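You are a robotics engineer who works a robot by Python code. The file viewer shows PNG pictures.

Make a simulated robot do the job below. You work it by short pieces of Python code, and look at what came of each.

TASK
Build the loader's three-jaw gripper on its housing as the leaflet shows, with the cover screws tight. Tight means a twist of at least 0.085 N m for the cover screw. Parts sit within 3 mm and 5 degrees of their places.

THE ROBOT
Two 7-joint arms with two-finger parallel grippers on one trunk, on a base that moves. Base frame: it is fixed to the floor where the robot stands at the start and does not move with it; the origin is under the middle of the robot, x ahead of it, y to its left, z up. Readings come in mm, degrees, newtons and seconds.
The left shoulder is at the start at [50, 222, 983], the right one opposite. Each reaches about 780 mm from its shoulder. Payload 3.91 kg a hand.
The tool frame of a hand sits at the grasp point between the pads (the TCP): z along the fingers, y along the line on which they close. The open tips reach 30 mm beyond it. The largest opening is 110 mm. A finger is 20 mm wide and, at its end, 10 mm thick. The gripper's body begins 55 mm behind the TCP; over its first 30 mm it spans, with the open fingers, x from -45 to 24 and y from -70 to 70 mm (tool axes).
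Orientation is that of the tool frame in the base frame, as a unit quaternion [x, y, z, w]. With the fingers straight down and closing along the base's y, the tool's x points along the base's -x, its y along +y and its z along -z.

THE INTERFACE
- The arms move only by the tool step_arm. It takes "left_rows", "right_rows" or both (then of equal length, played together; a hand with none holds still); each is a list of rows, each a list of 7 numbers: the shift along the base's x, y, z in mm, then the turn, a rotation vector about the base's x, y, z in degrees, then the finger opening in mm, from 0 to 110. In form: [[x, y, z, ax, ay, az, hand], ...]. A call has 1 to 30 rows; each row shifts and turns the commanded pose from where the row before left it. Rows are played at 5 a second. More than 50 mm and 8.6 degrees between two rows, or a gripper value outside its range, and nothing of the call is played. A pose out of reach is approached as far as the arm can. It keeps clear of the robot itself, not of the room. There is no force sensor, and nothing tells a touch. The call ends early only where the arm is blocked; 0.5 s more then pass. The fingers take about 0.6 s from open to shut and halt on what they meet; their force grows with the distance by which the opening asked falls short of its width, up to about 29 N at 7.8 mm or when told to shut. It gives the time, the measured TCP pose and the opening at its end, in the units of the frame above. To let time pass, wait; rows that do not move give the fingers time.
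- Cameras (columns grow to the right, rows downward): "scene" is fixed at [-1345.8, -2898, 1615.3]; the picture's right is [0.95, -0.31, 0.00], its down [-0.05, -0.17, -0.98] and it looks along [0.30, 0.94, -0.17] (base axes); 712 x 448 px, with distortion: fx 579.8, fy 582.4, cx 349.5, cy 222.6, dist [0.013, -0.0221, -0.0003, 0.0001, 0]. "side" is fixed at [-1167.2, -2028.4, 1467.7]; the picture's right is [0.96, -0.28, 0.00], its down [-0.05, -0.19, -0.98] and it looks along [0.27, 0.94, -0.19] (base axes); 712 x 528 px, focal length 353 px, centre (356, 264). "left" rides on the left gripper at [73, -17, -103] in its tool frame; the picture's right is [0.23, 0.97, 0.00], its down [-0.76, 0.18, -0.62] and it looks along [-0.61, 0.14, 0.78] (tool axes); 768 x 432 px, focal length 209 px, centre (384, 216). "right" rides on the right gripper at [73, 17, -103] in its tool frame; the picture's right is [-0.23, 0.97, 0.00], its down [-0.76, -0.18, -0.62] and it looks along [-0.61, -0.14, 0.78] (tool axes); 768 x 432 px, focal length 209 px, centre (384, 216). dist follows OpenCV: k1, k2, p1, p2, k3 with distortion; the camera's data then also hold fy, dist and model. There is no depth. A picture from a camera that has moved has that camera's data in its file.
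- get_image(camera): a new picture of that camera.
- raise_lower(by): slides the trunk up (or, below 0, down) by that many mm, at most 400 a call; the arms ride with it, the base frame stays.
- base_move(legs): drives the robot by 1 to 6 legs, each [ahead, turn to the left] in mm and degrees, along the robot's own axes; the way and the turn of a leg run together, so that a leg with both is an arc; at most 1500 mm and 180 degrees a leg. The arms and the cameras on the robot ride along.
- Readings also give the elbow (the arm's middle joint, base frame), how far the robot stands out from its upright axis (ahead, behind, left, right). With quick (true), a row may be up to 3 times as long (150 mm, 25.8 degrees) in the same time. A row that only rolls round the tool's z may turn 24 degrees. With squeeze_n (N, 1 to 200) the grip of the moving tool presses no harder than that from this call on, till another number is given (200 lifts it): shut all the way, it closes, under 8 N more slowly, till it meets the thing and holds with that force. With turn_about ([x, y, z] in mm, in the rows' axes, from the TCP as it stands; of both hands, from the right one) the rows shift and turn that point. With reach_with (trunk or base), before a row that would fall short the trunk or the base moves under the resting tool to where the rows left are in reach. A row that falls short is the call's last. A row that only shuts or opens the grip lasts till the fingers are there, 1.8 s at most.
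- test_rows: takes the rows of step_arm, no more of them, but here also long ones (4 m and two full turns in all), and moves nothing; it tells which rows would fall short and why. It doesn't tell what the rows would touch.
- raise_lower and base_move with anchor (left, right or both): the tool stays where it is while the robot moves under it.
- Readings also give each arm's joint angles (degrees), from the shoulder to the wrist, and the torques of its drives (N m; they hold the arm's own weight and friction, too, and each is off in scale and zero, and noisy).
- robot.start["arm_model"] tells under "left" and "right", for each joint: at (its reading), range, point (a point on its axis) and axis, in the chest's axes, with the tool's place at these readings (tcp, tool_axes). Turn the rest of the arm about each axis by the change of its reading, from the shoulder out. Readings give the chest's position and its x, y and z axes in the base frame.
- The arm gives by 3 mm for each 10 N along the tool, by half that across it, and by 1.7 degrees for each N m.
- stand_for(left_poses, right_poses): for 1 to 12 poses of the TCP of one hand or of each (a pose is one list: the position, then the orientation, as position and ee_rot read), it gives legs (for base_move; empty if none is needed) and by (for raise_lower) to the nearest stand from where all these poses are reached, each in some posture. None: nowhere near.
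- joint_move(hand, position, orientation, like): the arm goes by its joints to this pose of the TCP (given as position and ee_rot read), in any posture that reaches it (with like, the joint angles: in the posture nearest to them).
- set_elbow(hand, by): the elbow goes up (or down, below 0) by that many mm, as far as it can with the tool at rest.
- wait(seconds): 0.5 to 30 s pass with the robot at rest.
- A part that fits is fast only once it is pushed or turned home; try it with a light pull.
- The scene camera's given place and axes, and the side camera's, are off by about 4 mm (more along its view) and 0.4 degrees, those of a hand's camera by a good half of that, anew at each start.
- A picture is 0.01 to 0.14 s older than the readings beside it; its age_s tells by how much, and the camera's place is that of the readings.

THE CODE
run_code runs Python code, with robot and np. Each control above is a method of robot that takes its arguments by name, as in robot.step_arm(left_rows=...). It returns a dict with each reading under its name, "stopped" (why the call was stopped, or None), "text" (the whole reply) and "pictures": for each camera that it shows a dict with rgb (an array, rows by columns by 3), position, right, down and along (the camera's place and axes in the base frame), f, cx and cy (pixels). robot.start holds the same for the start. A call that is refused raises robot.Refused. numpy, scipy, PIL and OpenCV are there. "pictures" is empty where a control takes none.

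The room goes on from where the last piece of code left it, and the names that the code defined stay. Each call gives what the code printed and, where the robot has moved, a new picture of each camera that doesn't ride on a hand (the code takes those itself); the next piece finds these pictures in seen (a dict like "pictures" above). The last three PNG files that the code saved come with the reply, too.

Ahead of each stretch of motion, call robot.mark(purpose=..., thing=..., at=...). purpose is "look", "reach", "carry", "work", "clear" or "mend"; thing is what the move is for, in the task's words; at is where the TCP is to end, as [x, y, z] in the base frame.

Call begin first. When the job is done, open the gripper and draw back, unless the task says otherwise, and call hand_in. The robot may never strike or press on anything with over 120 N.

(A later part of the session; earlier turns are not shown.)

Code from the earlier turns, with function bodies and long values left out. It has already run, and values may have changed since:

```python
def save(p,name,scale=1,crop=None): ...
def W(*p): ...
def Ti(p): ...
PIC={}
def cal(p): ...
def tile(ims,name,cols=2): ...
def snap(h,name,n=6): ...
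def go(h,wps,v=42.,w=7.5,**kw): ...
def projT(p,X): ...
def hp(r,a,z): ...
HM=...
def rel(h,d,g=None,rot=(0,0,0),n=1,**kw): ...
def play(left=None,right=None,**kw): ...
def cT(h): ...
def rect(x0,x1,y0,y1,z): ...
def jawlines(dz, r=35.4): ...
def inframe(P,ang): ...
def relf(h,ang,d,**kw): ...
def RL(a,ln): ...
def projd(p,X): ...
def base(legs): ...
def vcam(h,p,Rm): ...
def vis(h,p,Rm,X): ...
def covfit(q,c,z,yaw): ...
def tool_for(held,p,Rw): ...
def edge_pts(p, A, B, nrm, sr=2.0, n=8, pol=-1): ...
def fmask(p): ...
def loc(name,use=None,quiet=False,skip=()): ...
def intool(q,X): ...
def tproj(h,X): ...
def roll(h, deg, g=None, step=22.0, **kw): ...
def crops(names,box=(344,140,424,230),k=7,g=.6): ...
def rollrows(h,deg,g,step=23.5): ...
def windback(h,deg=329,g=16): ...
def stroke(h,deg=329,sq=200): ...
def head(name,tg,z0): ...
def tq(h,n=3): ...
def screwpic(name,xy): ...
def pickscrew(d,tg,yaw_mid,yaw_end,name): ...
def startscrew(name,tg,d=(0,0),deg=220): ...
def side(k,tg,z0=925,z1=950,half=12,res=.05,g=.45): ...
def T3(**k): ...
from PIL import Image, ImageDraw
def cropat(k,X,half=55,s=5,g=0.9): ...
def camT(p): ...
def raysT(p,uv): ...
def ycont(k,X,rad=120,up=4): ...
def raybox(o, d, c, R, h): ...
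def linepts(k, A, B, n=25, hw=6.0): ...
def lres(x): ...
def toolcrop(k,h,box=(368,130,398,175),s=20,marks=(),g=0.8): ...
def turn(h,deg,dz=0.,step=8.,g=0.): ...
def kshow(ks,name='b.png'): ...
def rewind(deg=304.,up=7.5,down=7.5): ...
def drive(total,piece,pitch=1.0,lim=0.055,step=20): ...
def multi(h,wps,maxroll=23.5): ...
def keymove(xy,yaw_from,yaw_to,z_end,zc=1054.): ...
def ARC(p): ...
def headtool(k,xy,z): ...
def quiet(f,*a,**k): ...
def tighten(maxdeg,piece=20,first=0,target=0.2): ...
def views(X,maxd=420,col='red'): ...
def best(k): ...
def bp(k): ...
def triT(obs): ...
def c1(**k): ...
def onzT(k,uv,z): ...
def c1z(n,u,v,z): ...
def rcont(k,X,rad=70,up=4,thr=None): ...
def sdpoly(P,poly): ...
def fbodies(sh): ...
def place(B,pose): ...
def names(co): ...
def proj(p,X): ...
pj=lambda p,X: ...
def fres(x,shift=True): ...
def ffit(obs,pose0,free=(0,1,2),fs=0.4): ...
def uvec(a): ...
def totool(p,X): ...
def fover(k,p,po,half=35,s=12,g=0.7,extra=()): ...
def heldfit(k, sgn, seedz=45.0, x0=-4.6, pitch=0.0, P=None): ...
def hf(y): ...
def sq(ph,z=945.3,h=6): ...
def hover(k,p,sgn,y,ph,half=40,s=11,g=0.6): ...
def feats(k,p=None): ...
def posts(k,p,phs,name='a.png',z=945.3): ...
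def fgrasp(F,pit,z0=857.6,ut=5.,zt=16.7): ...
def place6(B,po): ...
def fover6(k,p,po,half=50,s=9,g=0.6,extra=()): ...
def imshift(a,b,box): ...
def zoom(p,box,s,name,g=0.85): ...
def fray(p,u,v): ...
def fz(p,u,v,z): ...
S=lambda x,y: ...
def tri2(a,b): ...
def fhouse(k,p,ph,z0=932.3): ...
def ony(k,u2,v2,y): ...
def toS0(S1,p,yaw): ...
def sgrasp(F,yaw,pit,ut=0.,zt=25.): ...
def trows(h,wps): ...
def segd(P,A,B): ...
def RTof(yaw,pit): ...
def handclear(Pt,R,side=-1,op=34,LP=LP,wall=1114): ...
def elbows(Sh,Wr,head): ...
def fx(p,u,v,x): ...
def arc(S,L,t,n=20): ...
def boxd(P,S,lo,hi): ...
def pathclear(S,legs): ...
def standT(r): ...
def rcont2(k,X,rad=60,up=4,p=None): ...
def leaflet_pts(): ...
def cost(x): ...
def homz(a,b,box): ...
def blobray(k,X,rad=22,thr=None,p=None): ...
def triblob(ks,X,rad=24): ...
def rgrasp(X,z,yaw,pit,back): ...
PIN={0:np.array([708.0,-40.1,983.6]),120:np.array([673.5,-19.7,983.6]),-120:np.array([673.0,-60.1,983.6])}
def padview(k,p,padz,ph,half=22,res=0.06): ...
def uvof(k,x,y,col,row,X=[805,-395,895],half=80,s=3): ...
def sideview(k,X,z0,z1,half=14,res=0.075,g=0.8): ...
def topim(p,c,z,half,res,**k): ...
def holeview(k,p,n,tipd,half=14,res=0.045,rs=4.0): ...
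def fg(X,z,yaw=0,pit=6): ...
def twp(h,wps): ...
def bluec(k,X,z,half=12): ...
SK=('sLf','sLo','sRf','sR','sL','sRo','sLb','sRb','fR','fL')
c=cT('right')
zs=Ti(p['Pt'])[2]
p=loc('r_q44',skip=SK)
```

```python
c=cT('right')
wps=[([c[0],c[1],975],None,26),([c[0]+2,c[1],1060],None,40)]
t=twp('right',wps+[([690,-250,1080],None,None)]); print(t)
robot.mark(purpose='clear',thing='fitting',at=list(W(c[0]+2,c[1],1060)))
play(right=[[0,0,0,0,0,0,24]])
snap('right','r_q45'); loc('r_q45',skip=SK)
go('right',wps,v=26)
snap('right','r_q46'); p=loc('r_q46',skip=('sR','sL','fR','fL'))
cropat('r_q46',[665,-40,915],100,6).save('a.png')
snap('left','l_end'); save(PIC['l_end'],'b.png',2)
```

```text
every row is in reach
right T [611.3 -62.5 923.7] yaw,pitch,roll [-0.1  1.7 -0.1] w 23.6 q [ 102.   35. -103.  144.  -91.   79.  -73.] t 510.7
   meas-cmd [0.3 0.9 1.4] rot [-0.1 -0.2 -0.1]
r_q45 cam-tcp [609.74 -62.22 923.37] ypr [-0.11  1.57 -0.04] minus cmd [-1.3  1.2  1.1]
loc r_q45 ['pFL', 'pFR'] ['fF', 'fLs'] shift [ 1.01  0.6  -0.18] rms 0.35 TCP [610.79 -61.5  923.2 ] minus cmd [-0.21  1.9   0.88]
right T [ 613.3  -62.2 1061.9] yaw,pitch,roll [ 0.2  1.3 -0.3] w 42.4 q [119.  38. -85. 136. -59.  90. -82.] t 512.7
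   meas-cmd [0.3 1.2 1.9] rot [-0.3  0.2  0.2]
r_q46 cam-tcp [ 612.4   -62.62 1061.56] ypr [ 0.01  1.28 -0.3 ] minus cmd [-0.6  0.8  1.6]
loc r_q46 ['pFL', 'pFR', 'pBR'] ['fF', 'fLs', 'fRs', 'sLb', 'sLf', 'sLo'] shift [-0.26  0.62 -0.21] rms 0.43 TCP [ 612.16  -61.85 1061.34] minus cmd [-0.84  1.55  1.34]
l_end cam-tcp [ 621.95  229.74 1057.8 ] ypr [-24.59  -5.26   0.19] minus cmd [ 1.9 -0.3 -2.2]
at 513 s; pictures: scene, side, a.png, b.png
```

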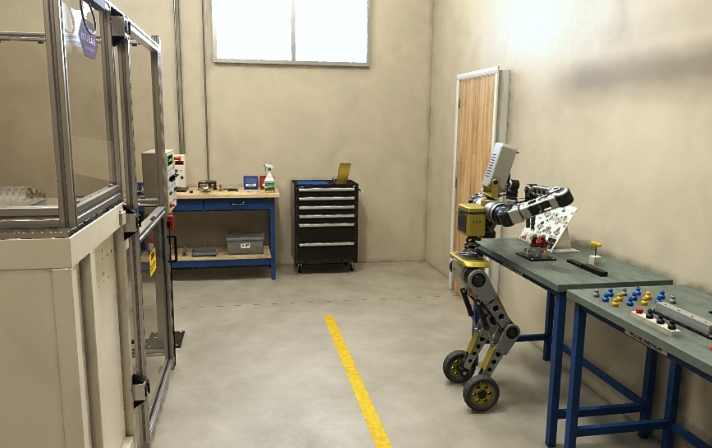

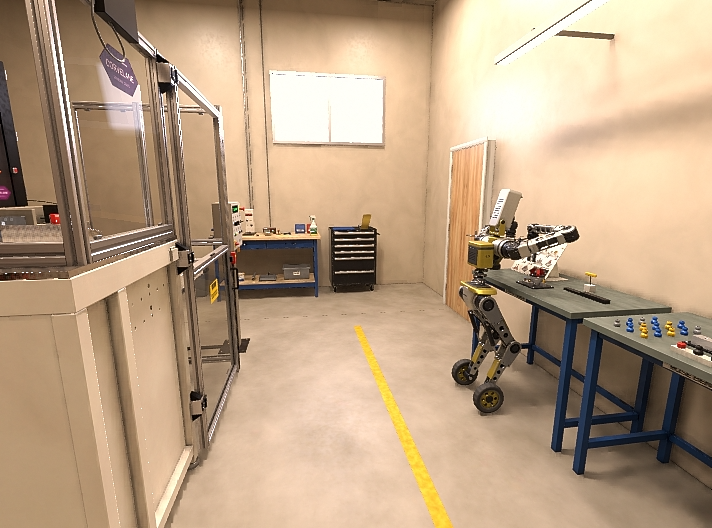

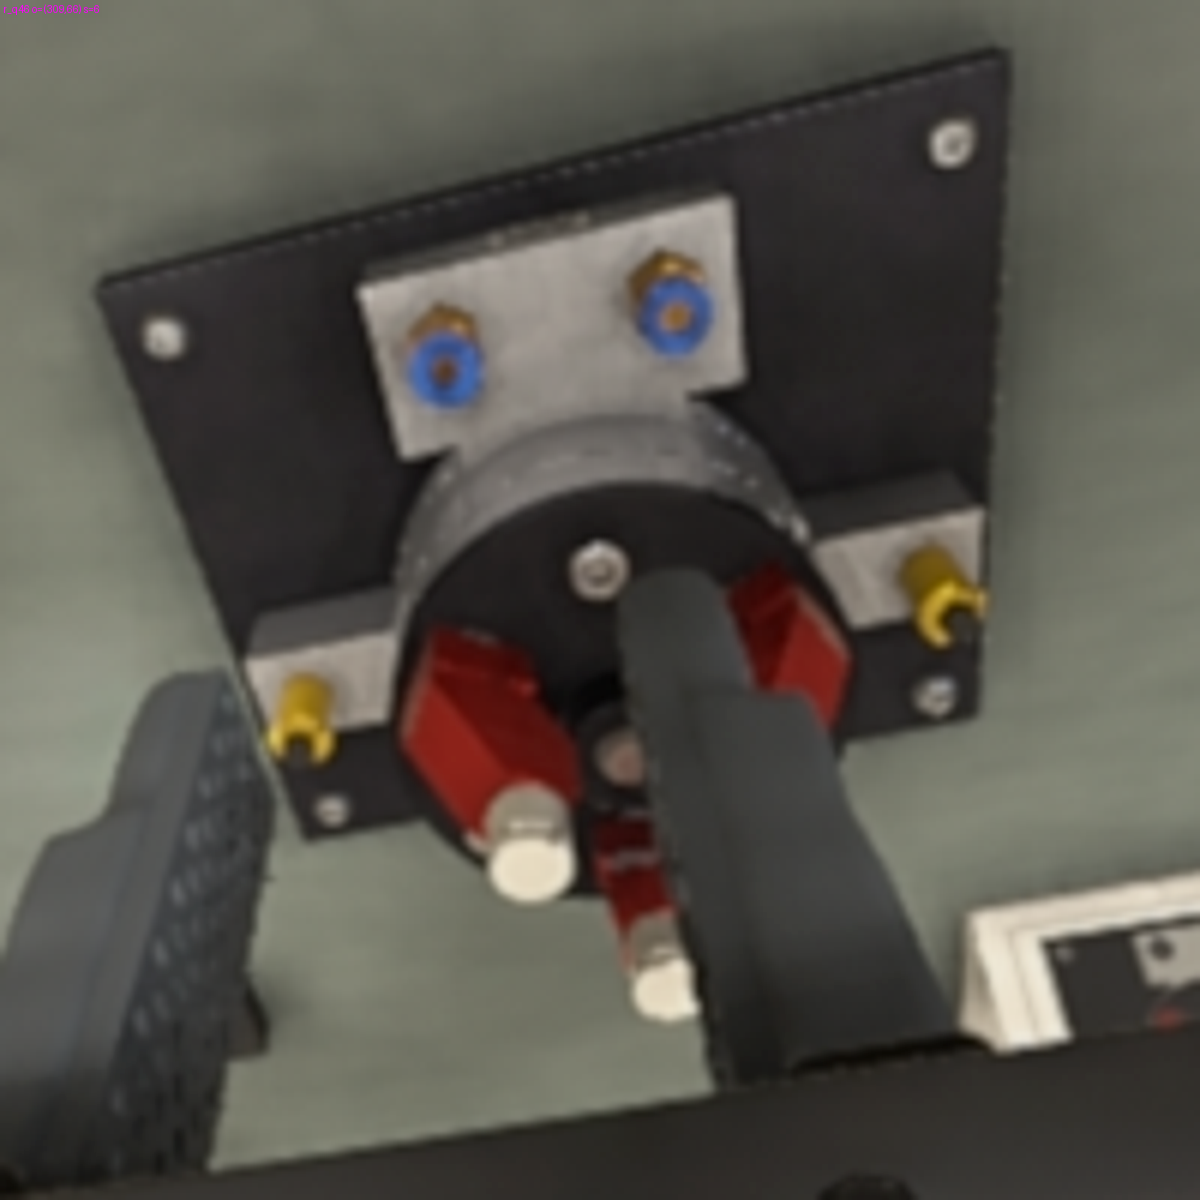

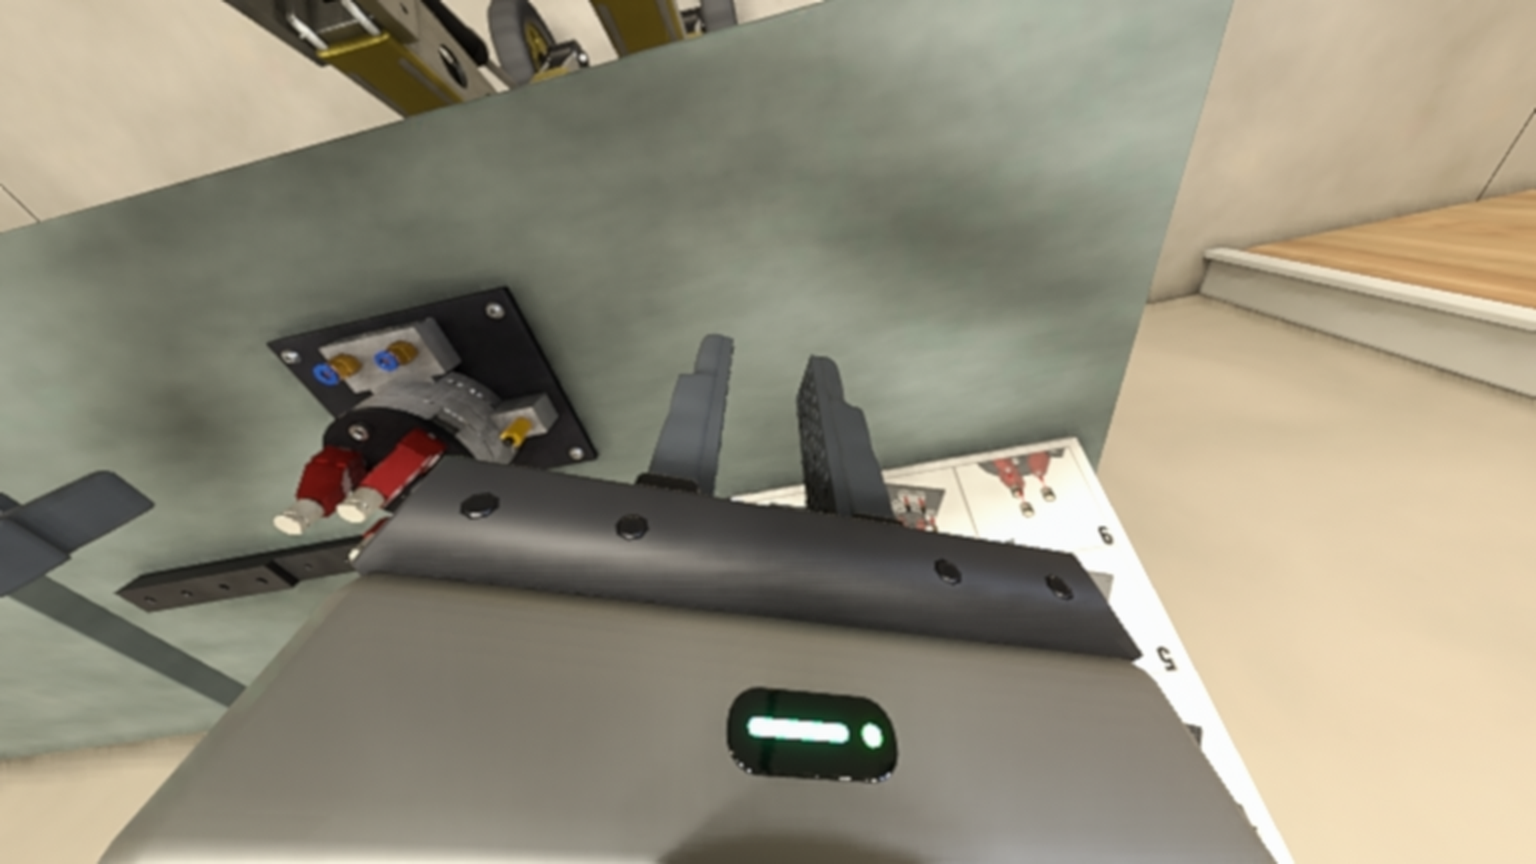

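```python
robot.mark(purpose='clear',thing='the finished gripper',at=list(W(680,-230,1080)))
go('right',[([680,-230,1080],None,50)])
snap('right','r_end'); 
for k in('r_end','l_end'): loc(k,skip=('sR','sL','fR','fL'))
def marks(k,X,half,s):
    im=cropat(k,X,half,s); p=cal(k); uv=np.array(projT(p,np.array(X,float))).ravel(); o=np.array([int(uv[0])-half,int(uv[1])-half]); d=ImageDraw.Draw(im)
    for c_,r_,z in [(PIN[a][:2],6.9,989.8) for a in(0,120,-120)]+[(HM[n][0][:2],6.6,908.8) for n in('fL','fR')]+[(HM[n][0][:2],3.6,917.8) for n in('sL','sR')]:
        pts=[tuple((np.array(projT(p,np.array([c_[0]+r_*np.cos(a),c_[1]+r_*np.sin(a),z]))).ravel()+.5-o)*s) for a in np.linspace(0,2*np.pi,25)]
        d.line(pts,fill=(0,255,0))
    return im
tile([marks('r_end',[670,-40,940],80,6),marks('l_end',[670,-40,940],80,6)],'a.png',2)
best=[]
for k in PIC:
    try:
        p=cal(k); ok=0
        for X in([819,57,860],[819,476,860],[965,57,1120],[965,476,1120]):
            uv=np.array(projT(p,np.array(X,float))).ravel(); ok+=((W(*X)-p['position'])@p['along']>0 and 0<uv[0]<768 and 0<uv[1]<300)
        if ok>=3: best.append((ok,k))
    except Exception: pass
print(best)
save(PIC['la'],'b.png',2); save(PIC['lb'],'c.png',2)
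```

```text
right T [ 679.1 -230.  1080.6] yaw,pitch,roll [-0.3  1.5 -0. ] w 52.7 q [ 115.   70.  -84.  126.  -66.  107. -120.] t 514.4
   meas-cmd [-0.9 -0.   0.6] rot [-0.   0.  -0.3]
r_end cam-tcp [ 679.82 -228.91 1081.85] ypr [-0.38  1.49 -0.03] minus cmd [-0.2  1.1  1.9]
loc r_end ['pFR', 'pBR'] ['fRs', 'sRb', 'sRf', 'sRo'] shift [-0.36  0.02 -0.26] rms 0.53 TCP [ 679.44 -228.89 1081.58] minus cmd [-0.56  1.11  1.58]
loc l_end [] ['fF', 'sLb', 'sLf', 'sLo'] shift [-0.87  0.77  0.02] rms 0.56 TCP [ 621.02  230.46 1057.79] minus cmd [ 1.02  0.46 -2.21]
[(np.int64(3), 'pl1'), (np.int64(3), 'pr1')]
at 514 s; pictures: scene, side, a.png, b.png, c.png
```

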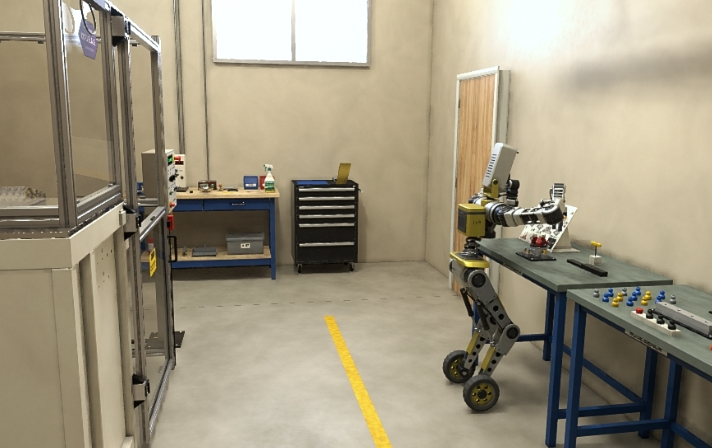

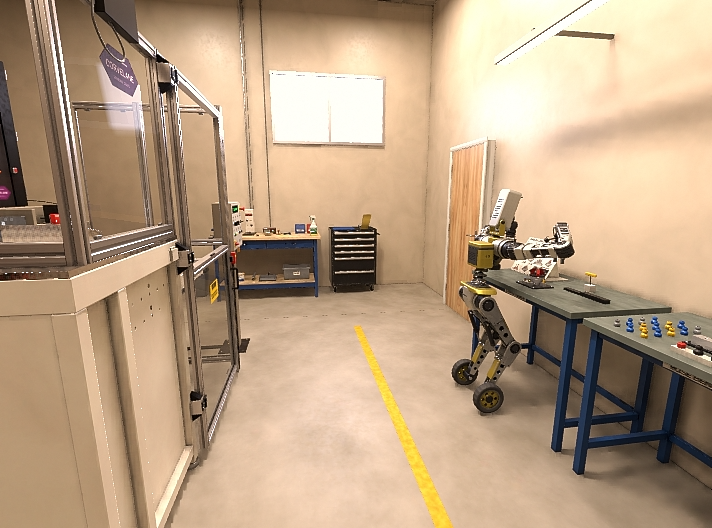

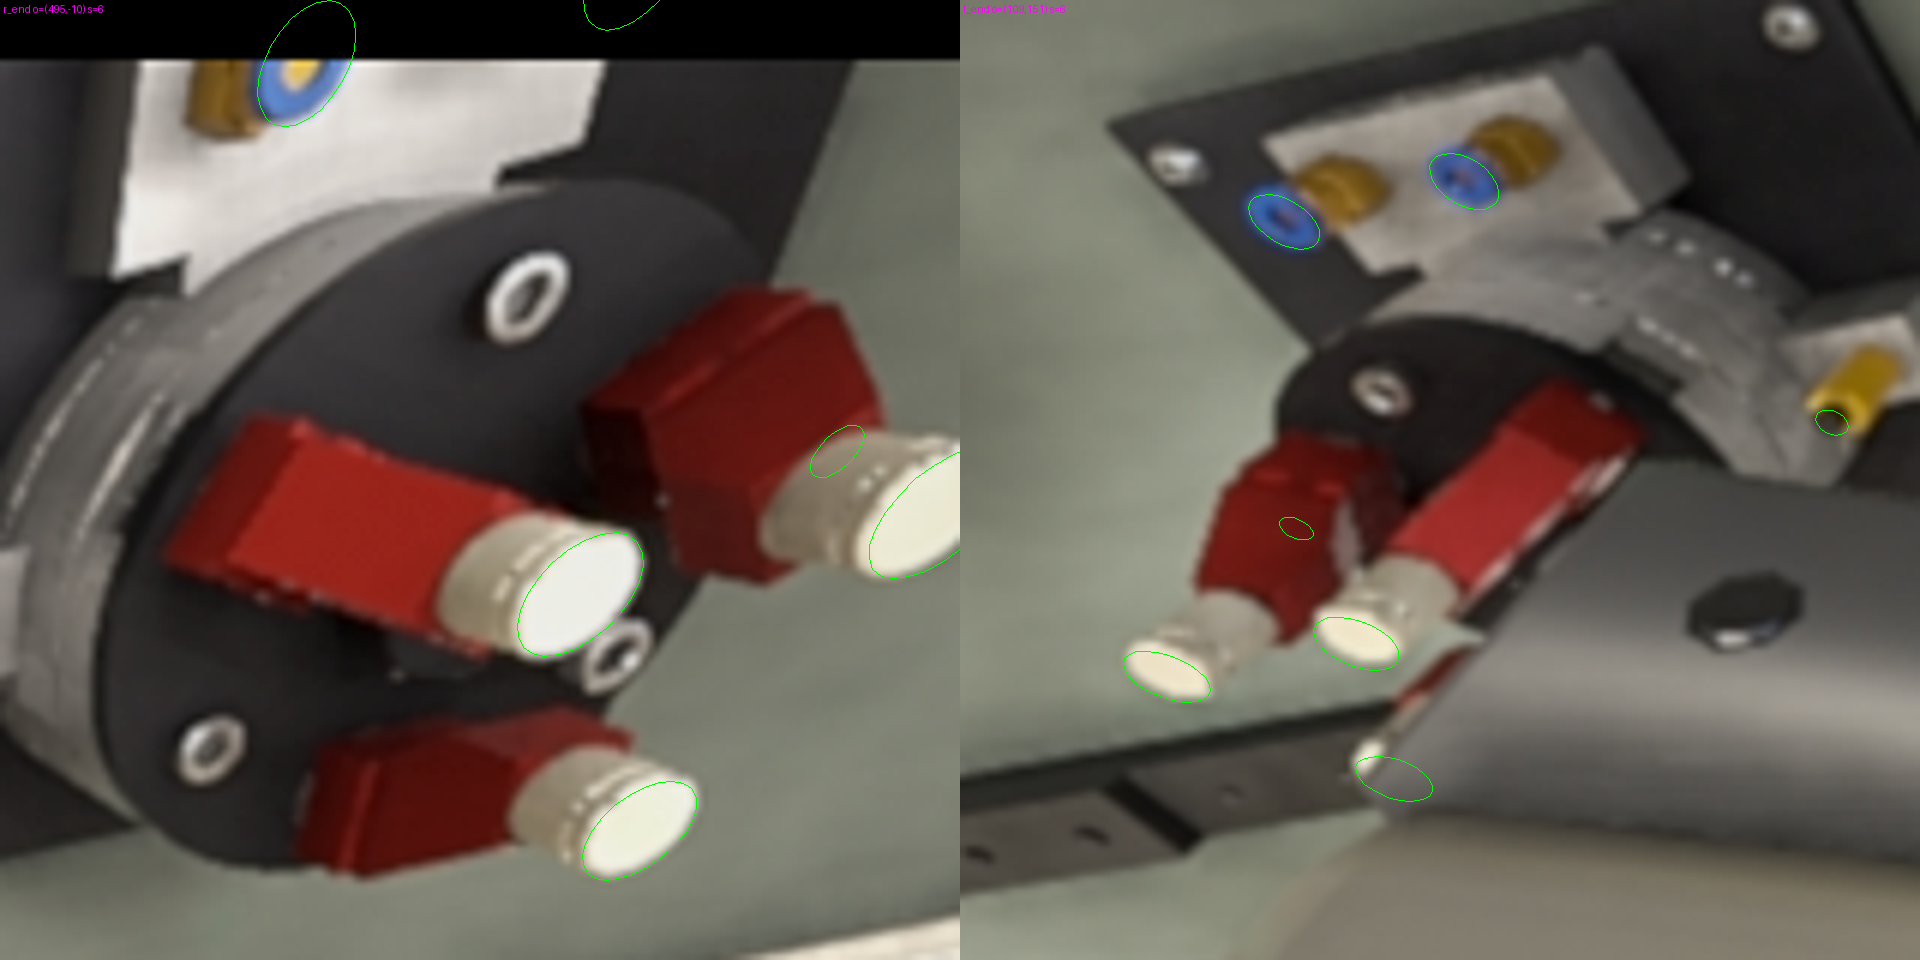

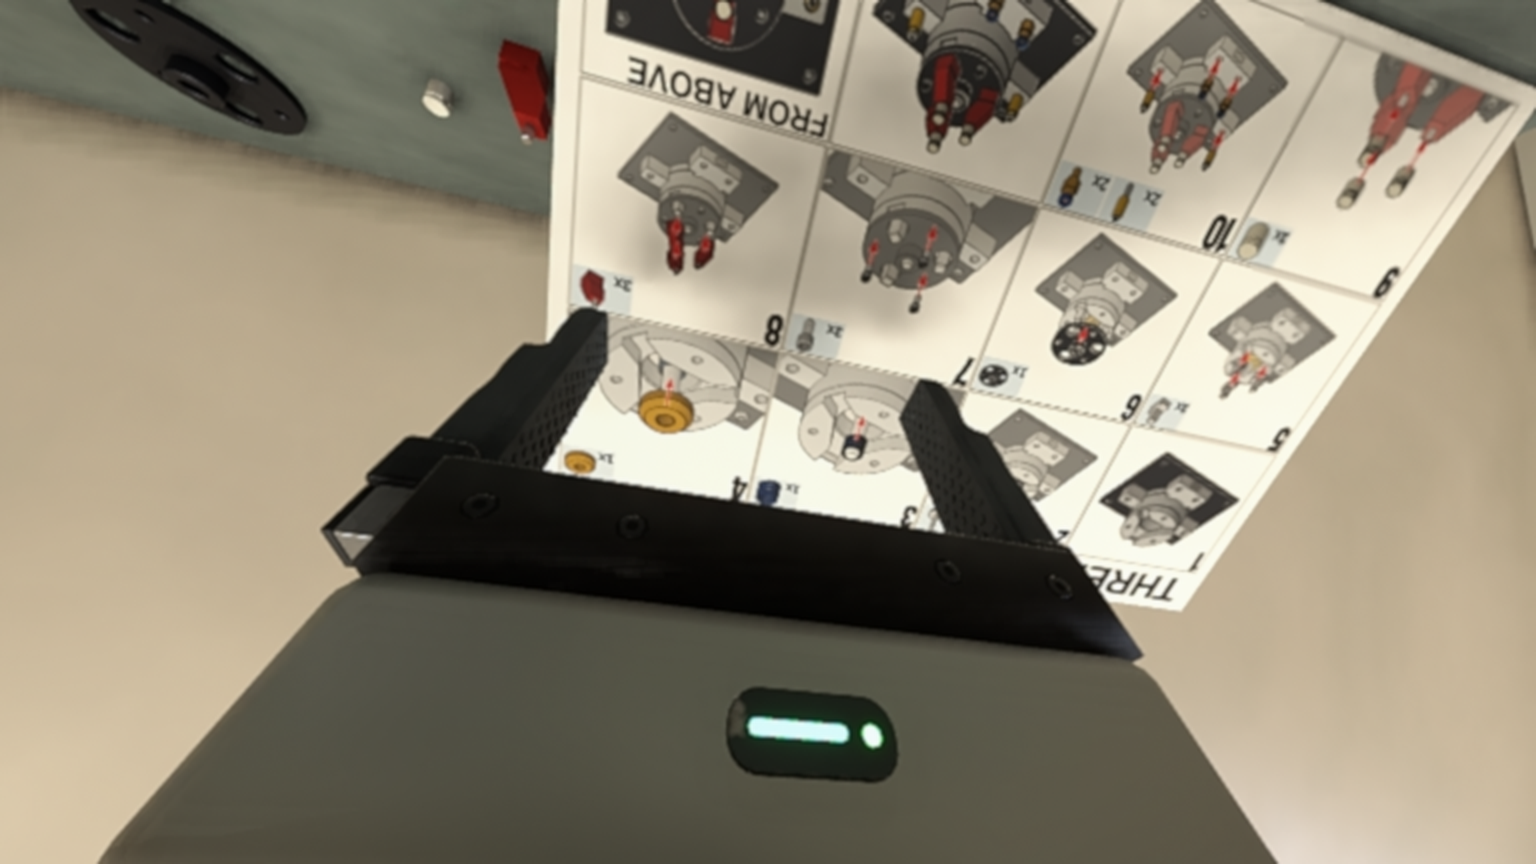

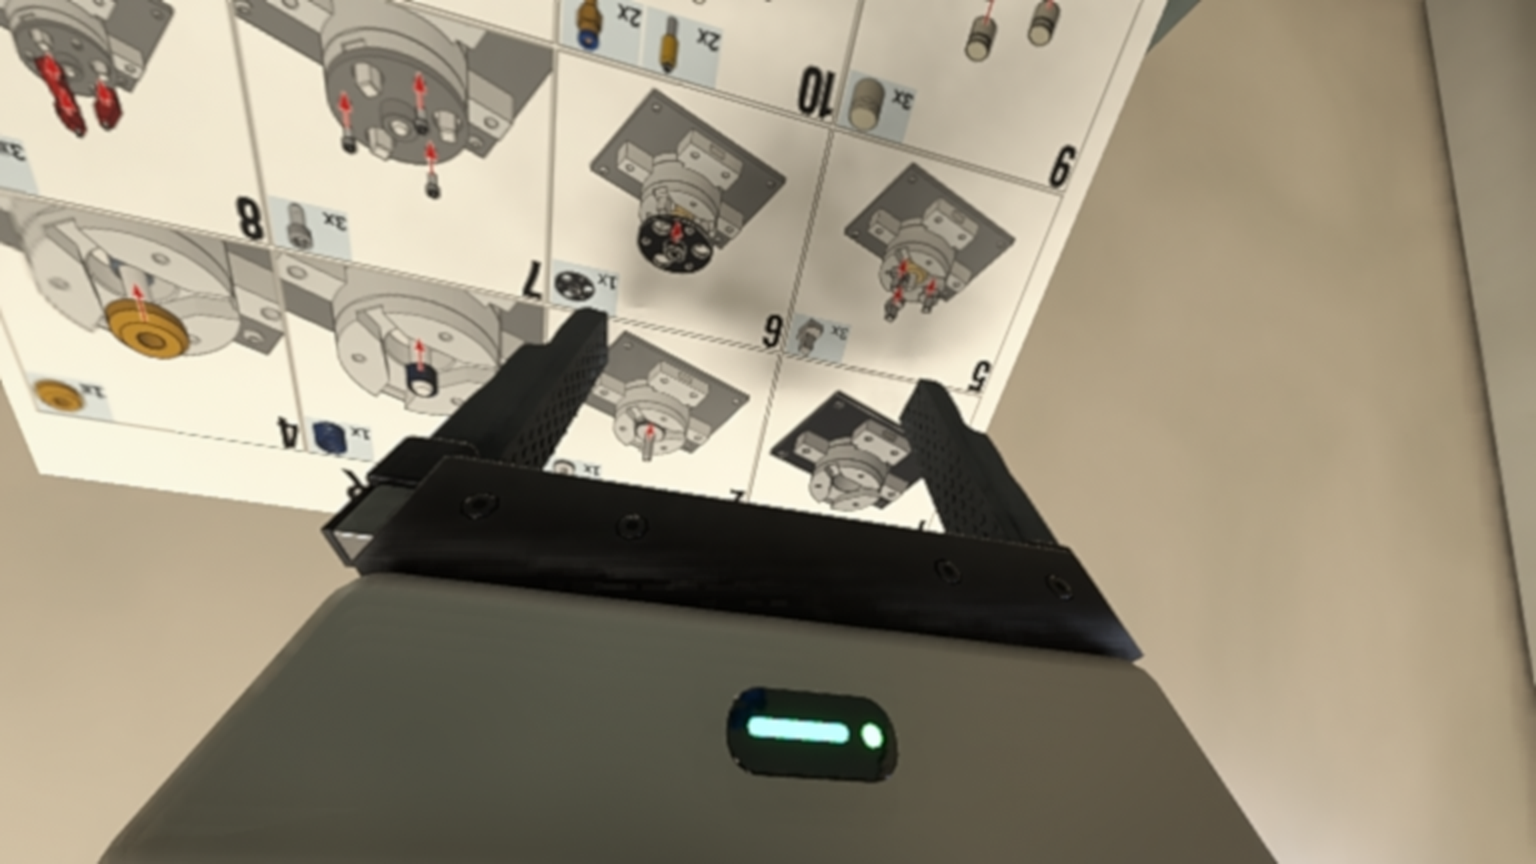

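Request:
hand_in()

```text
Handed in.
```

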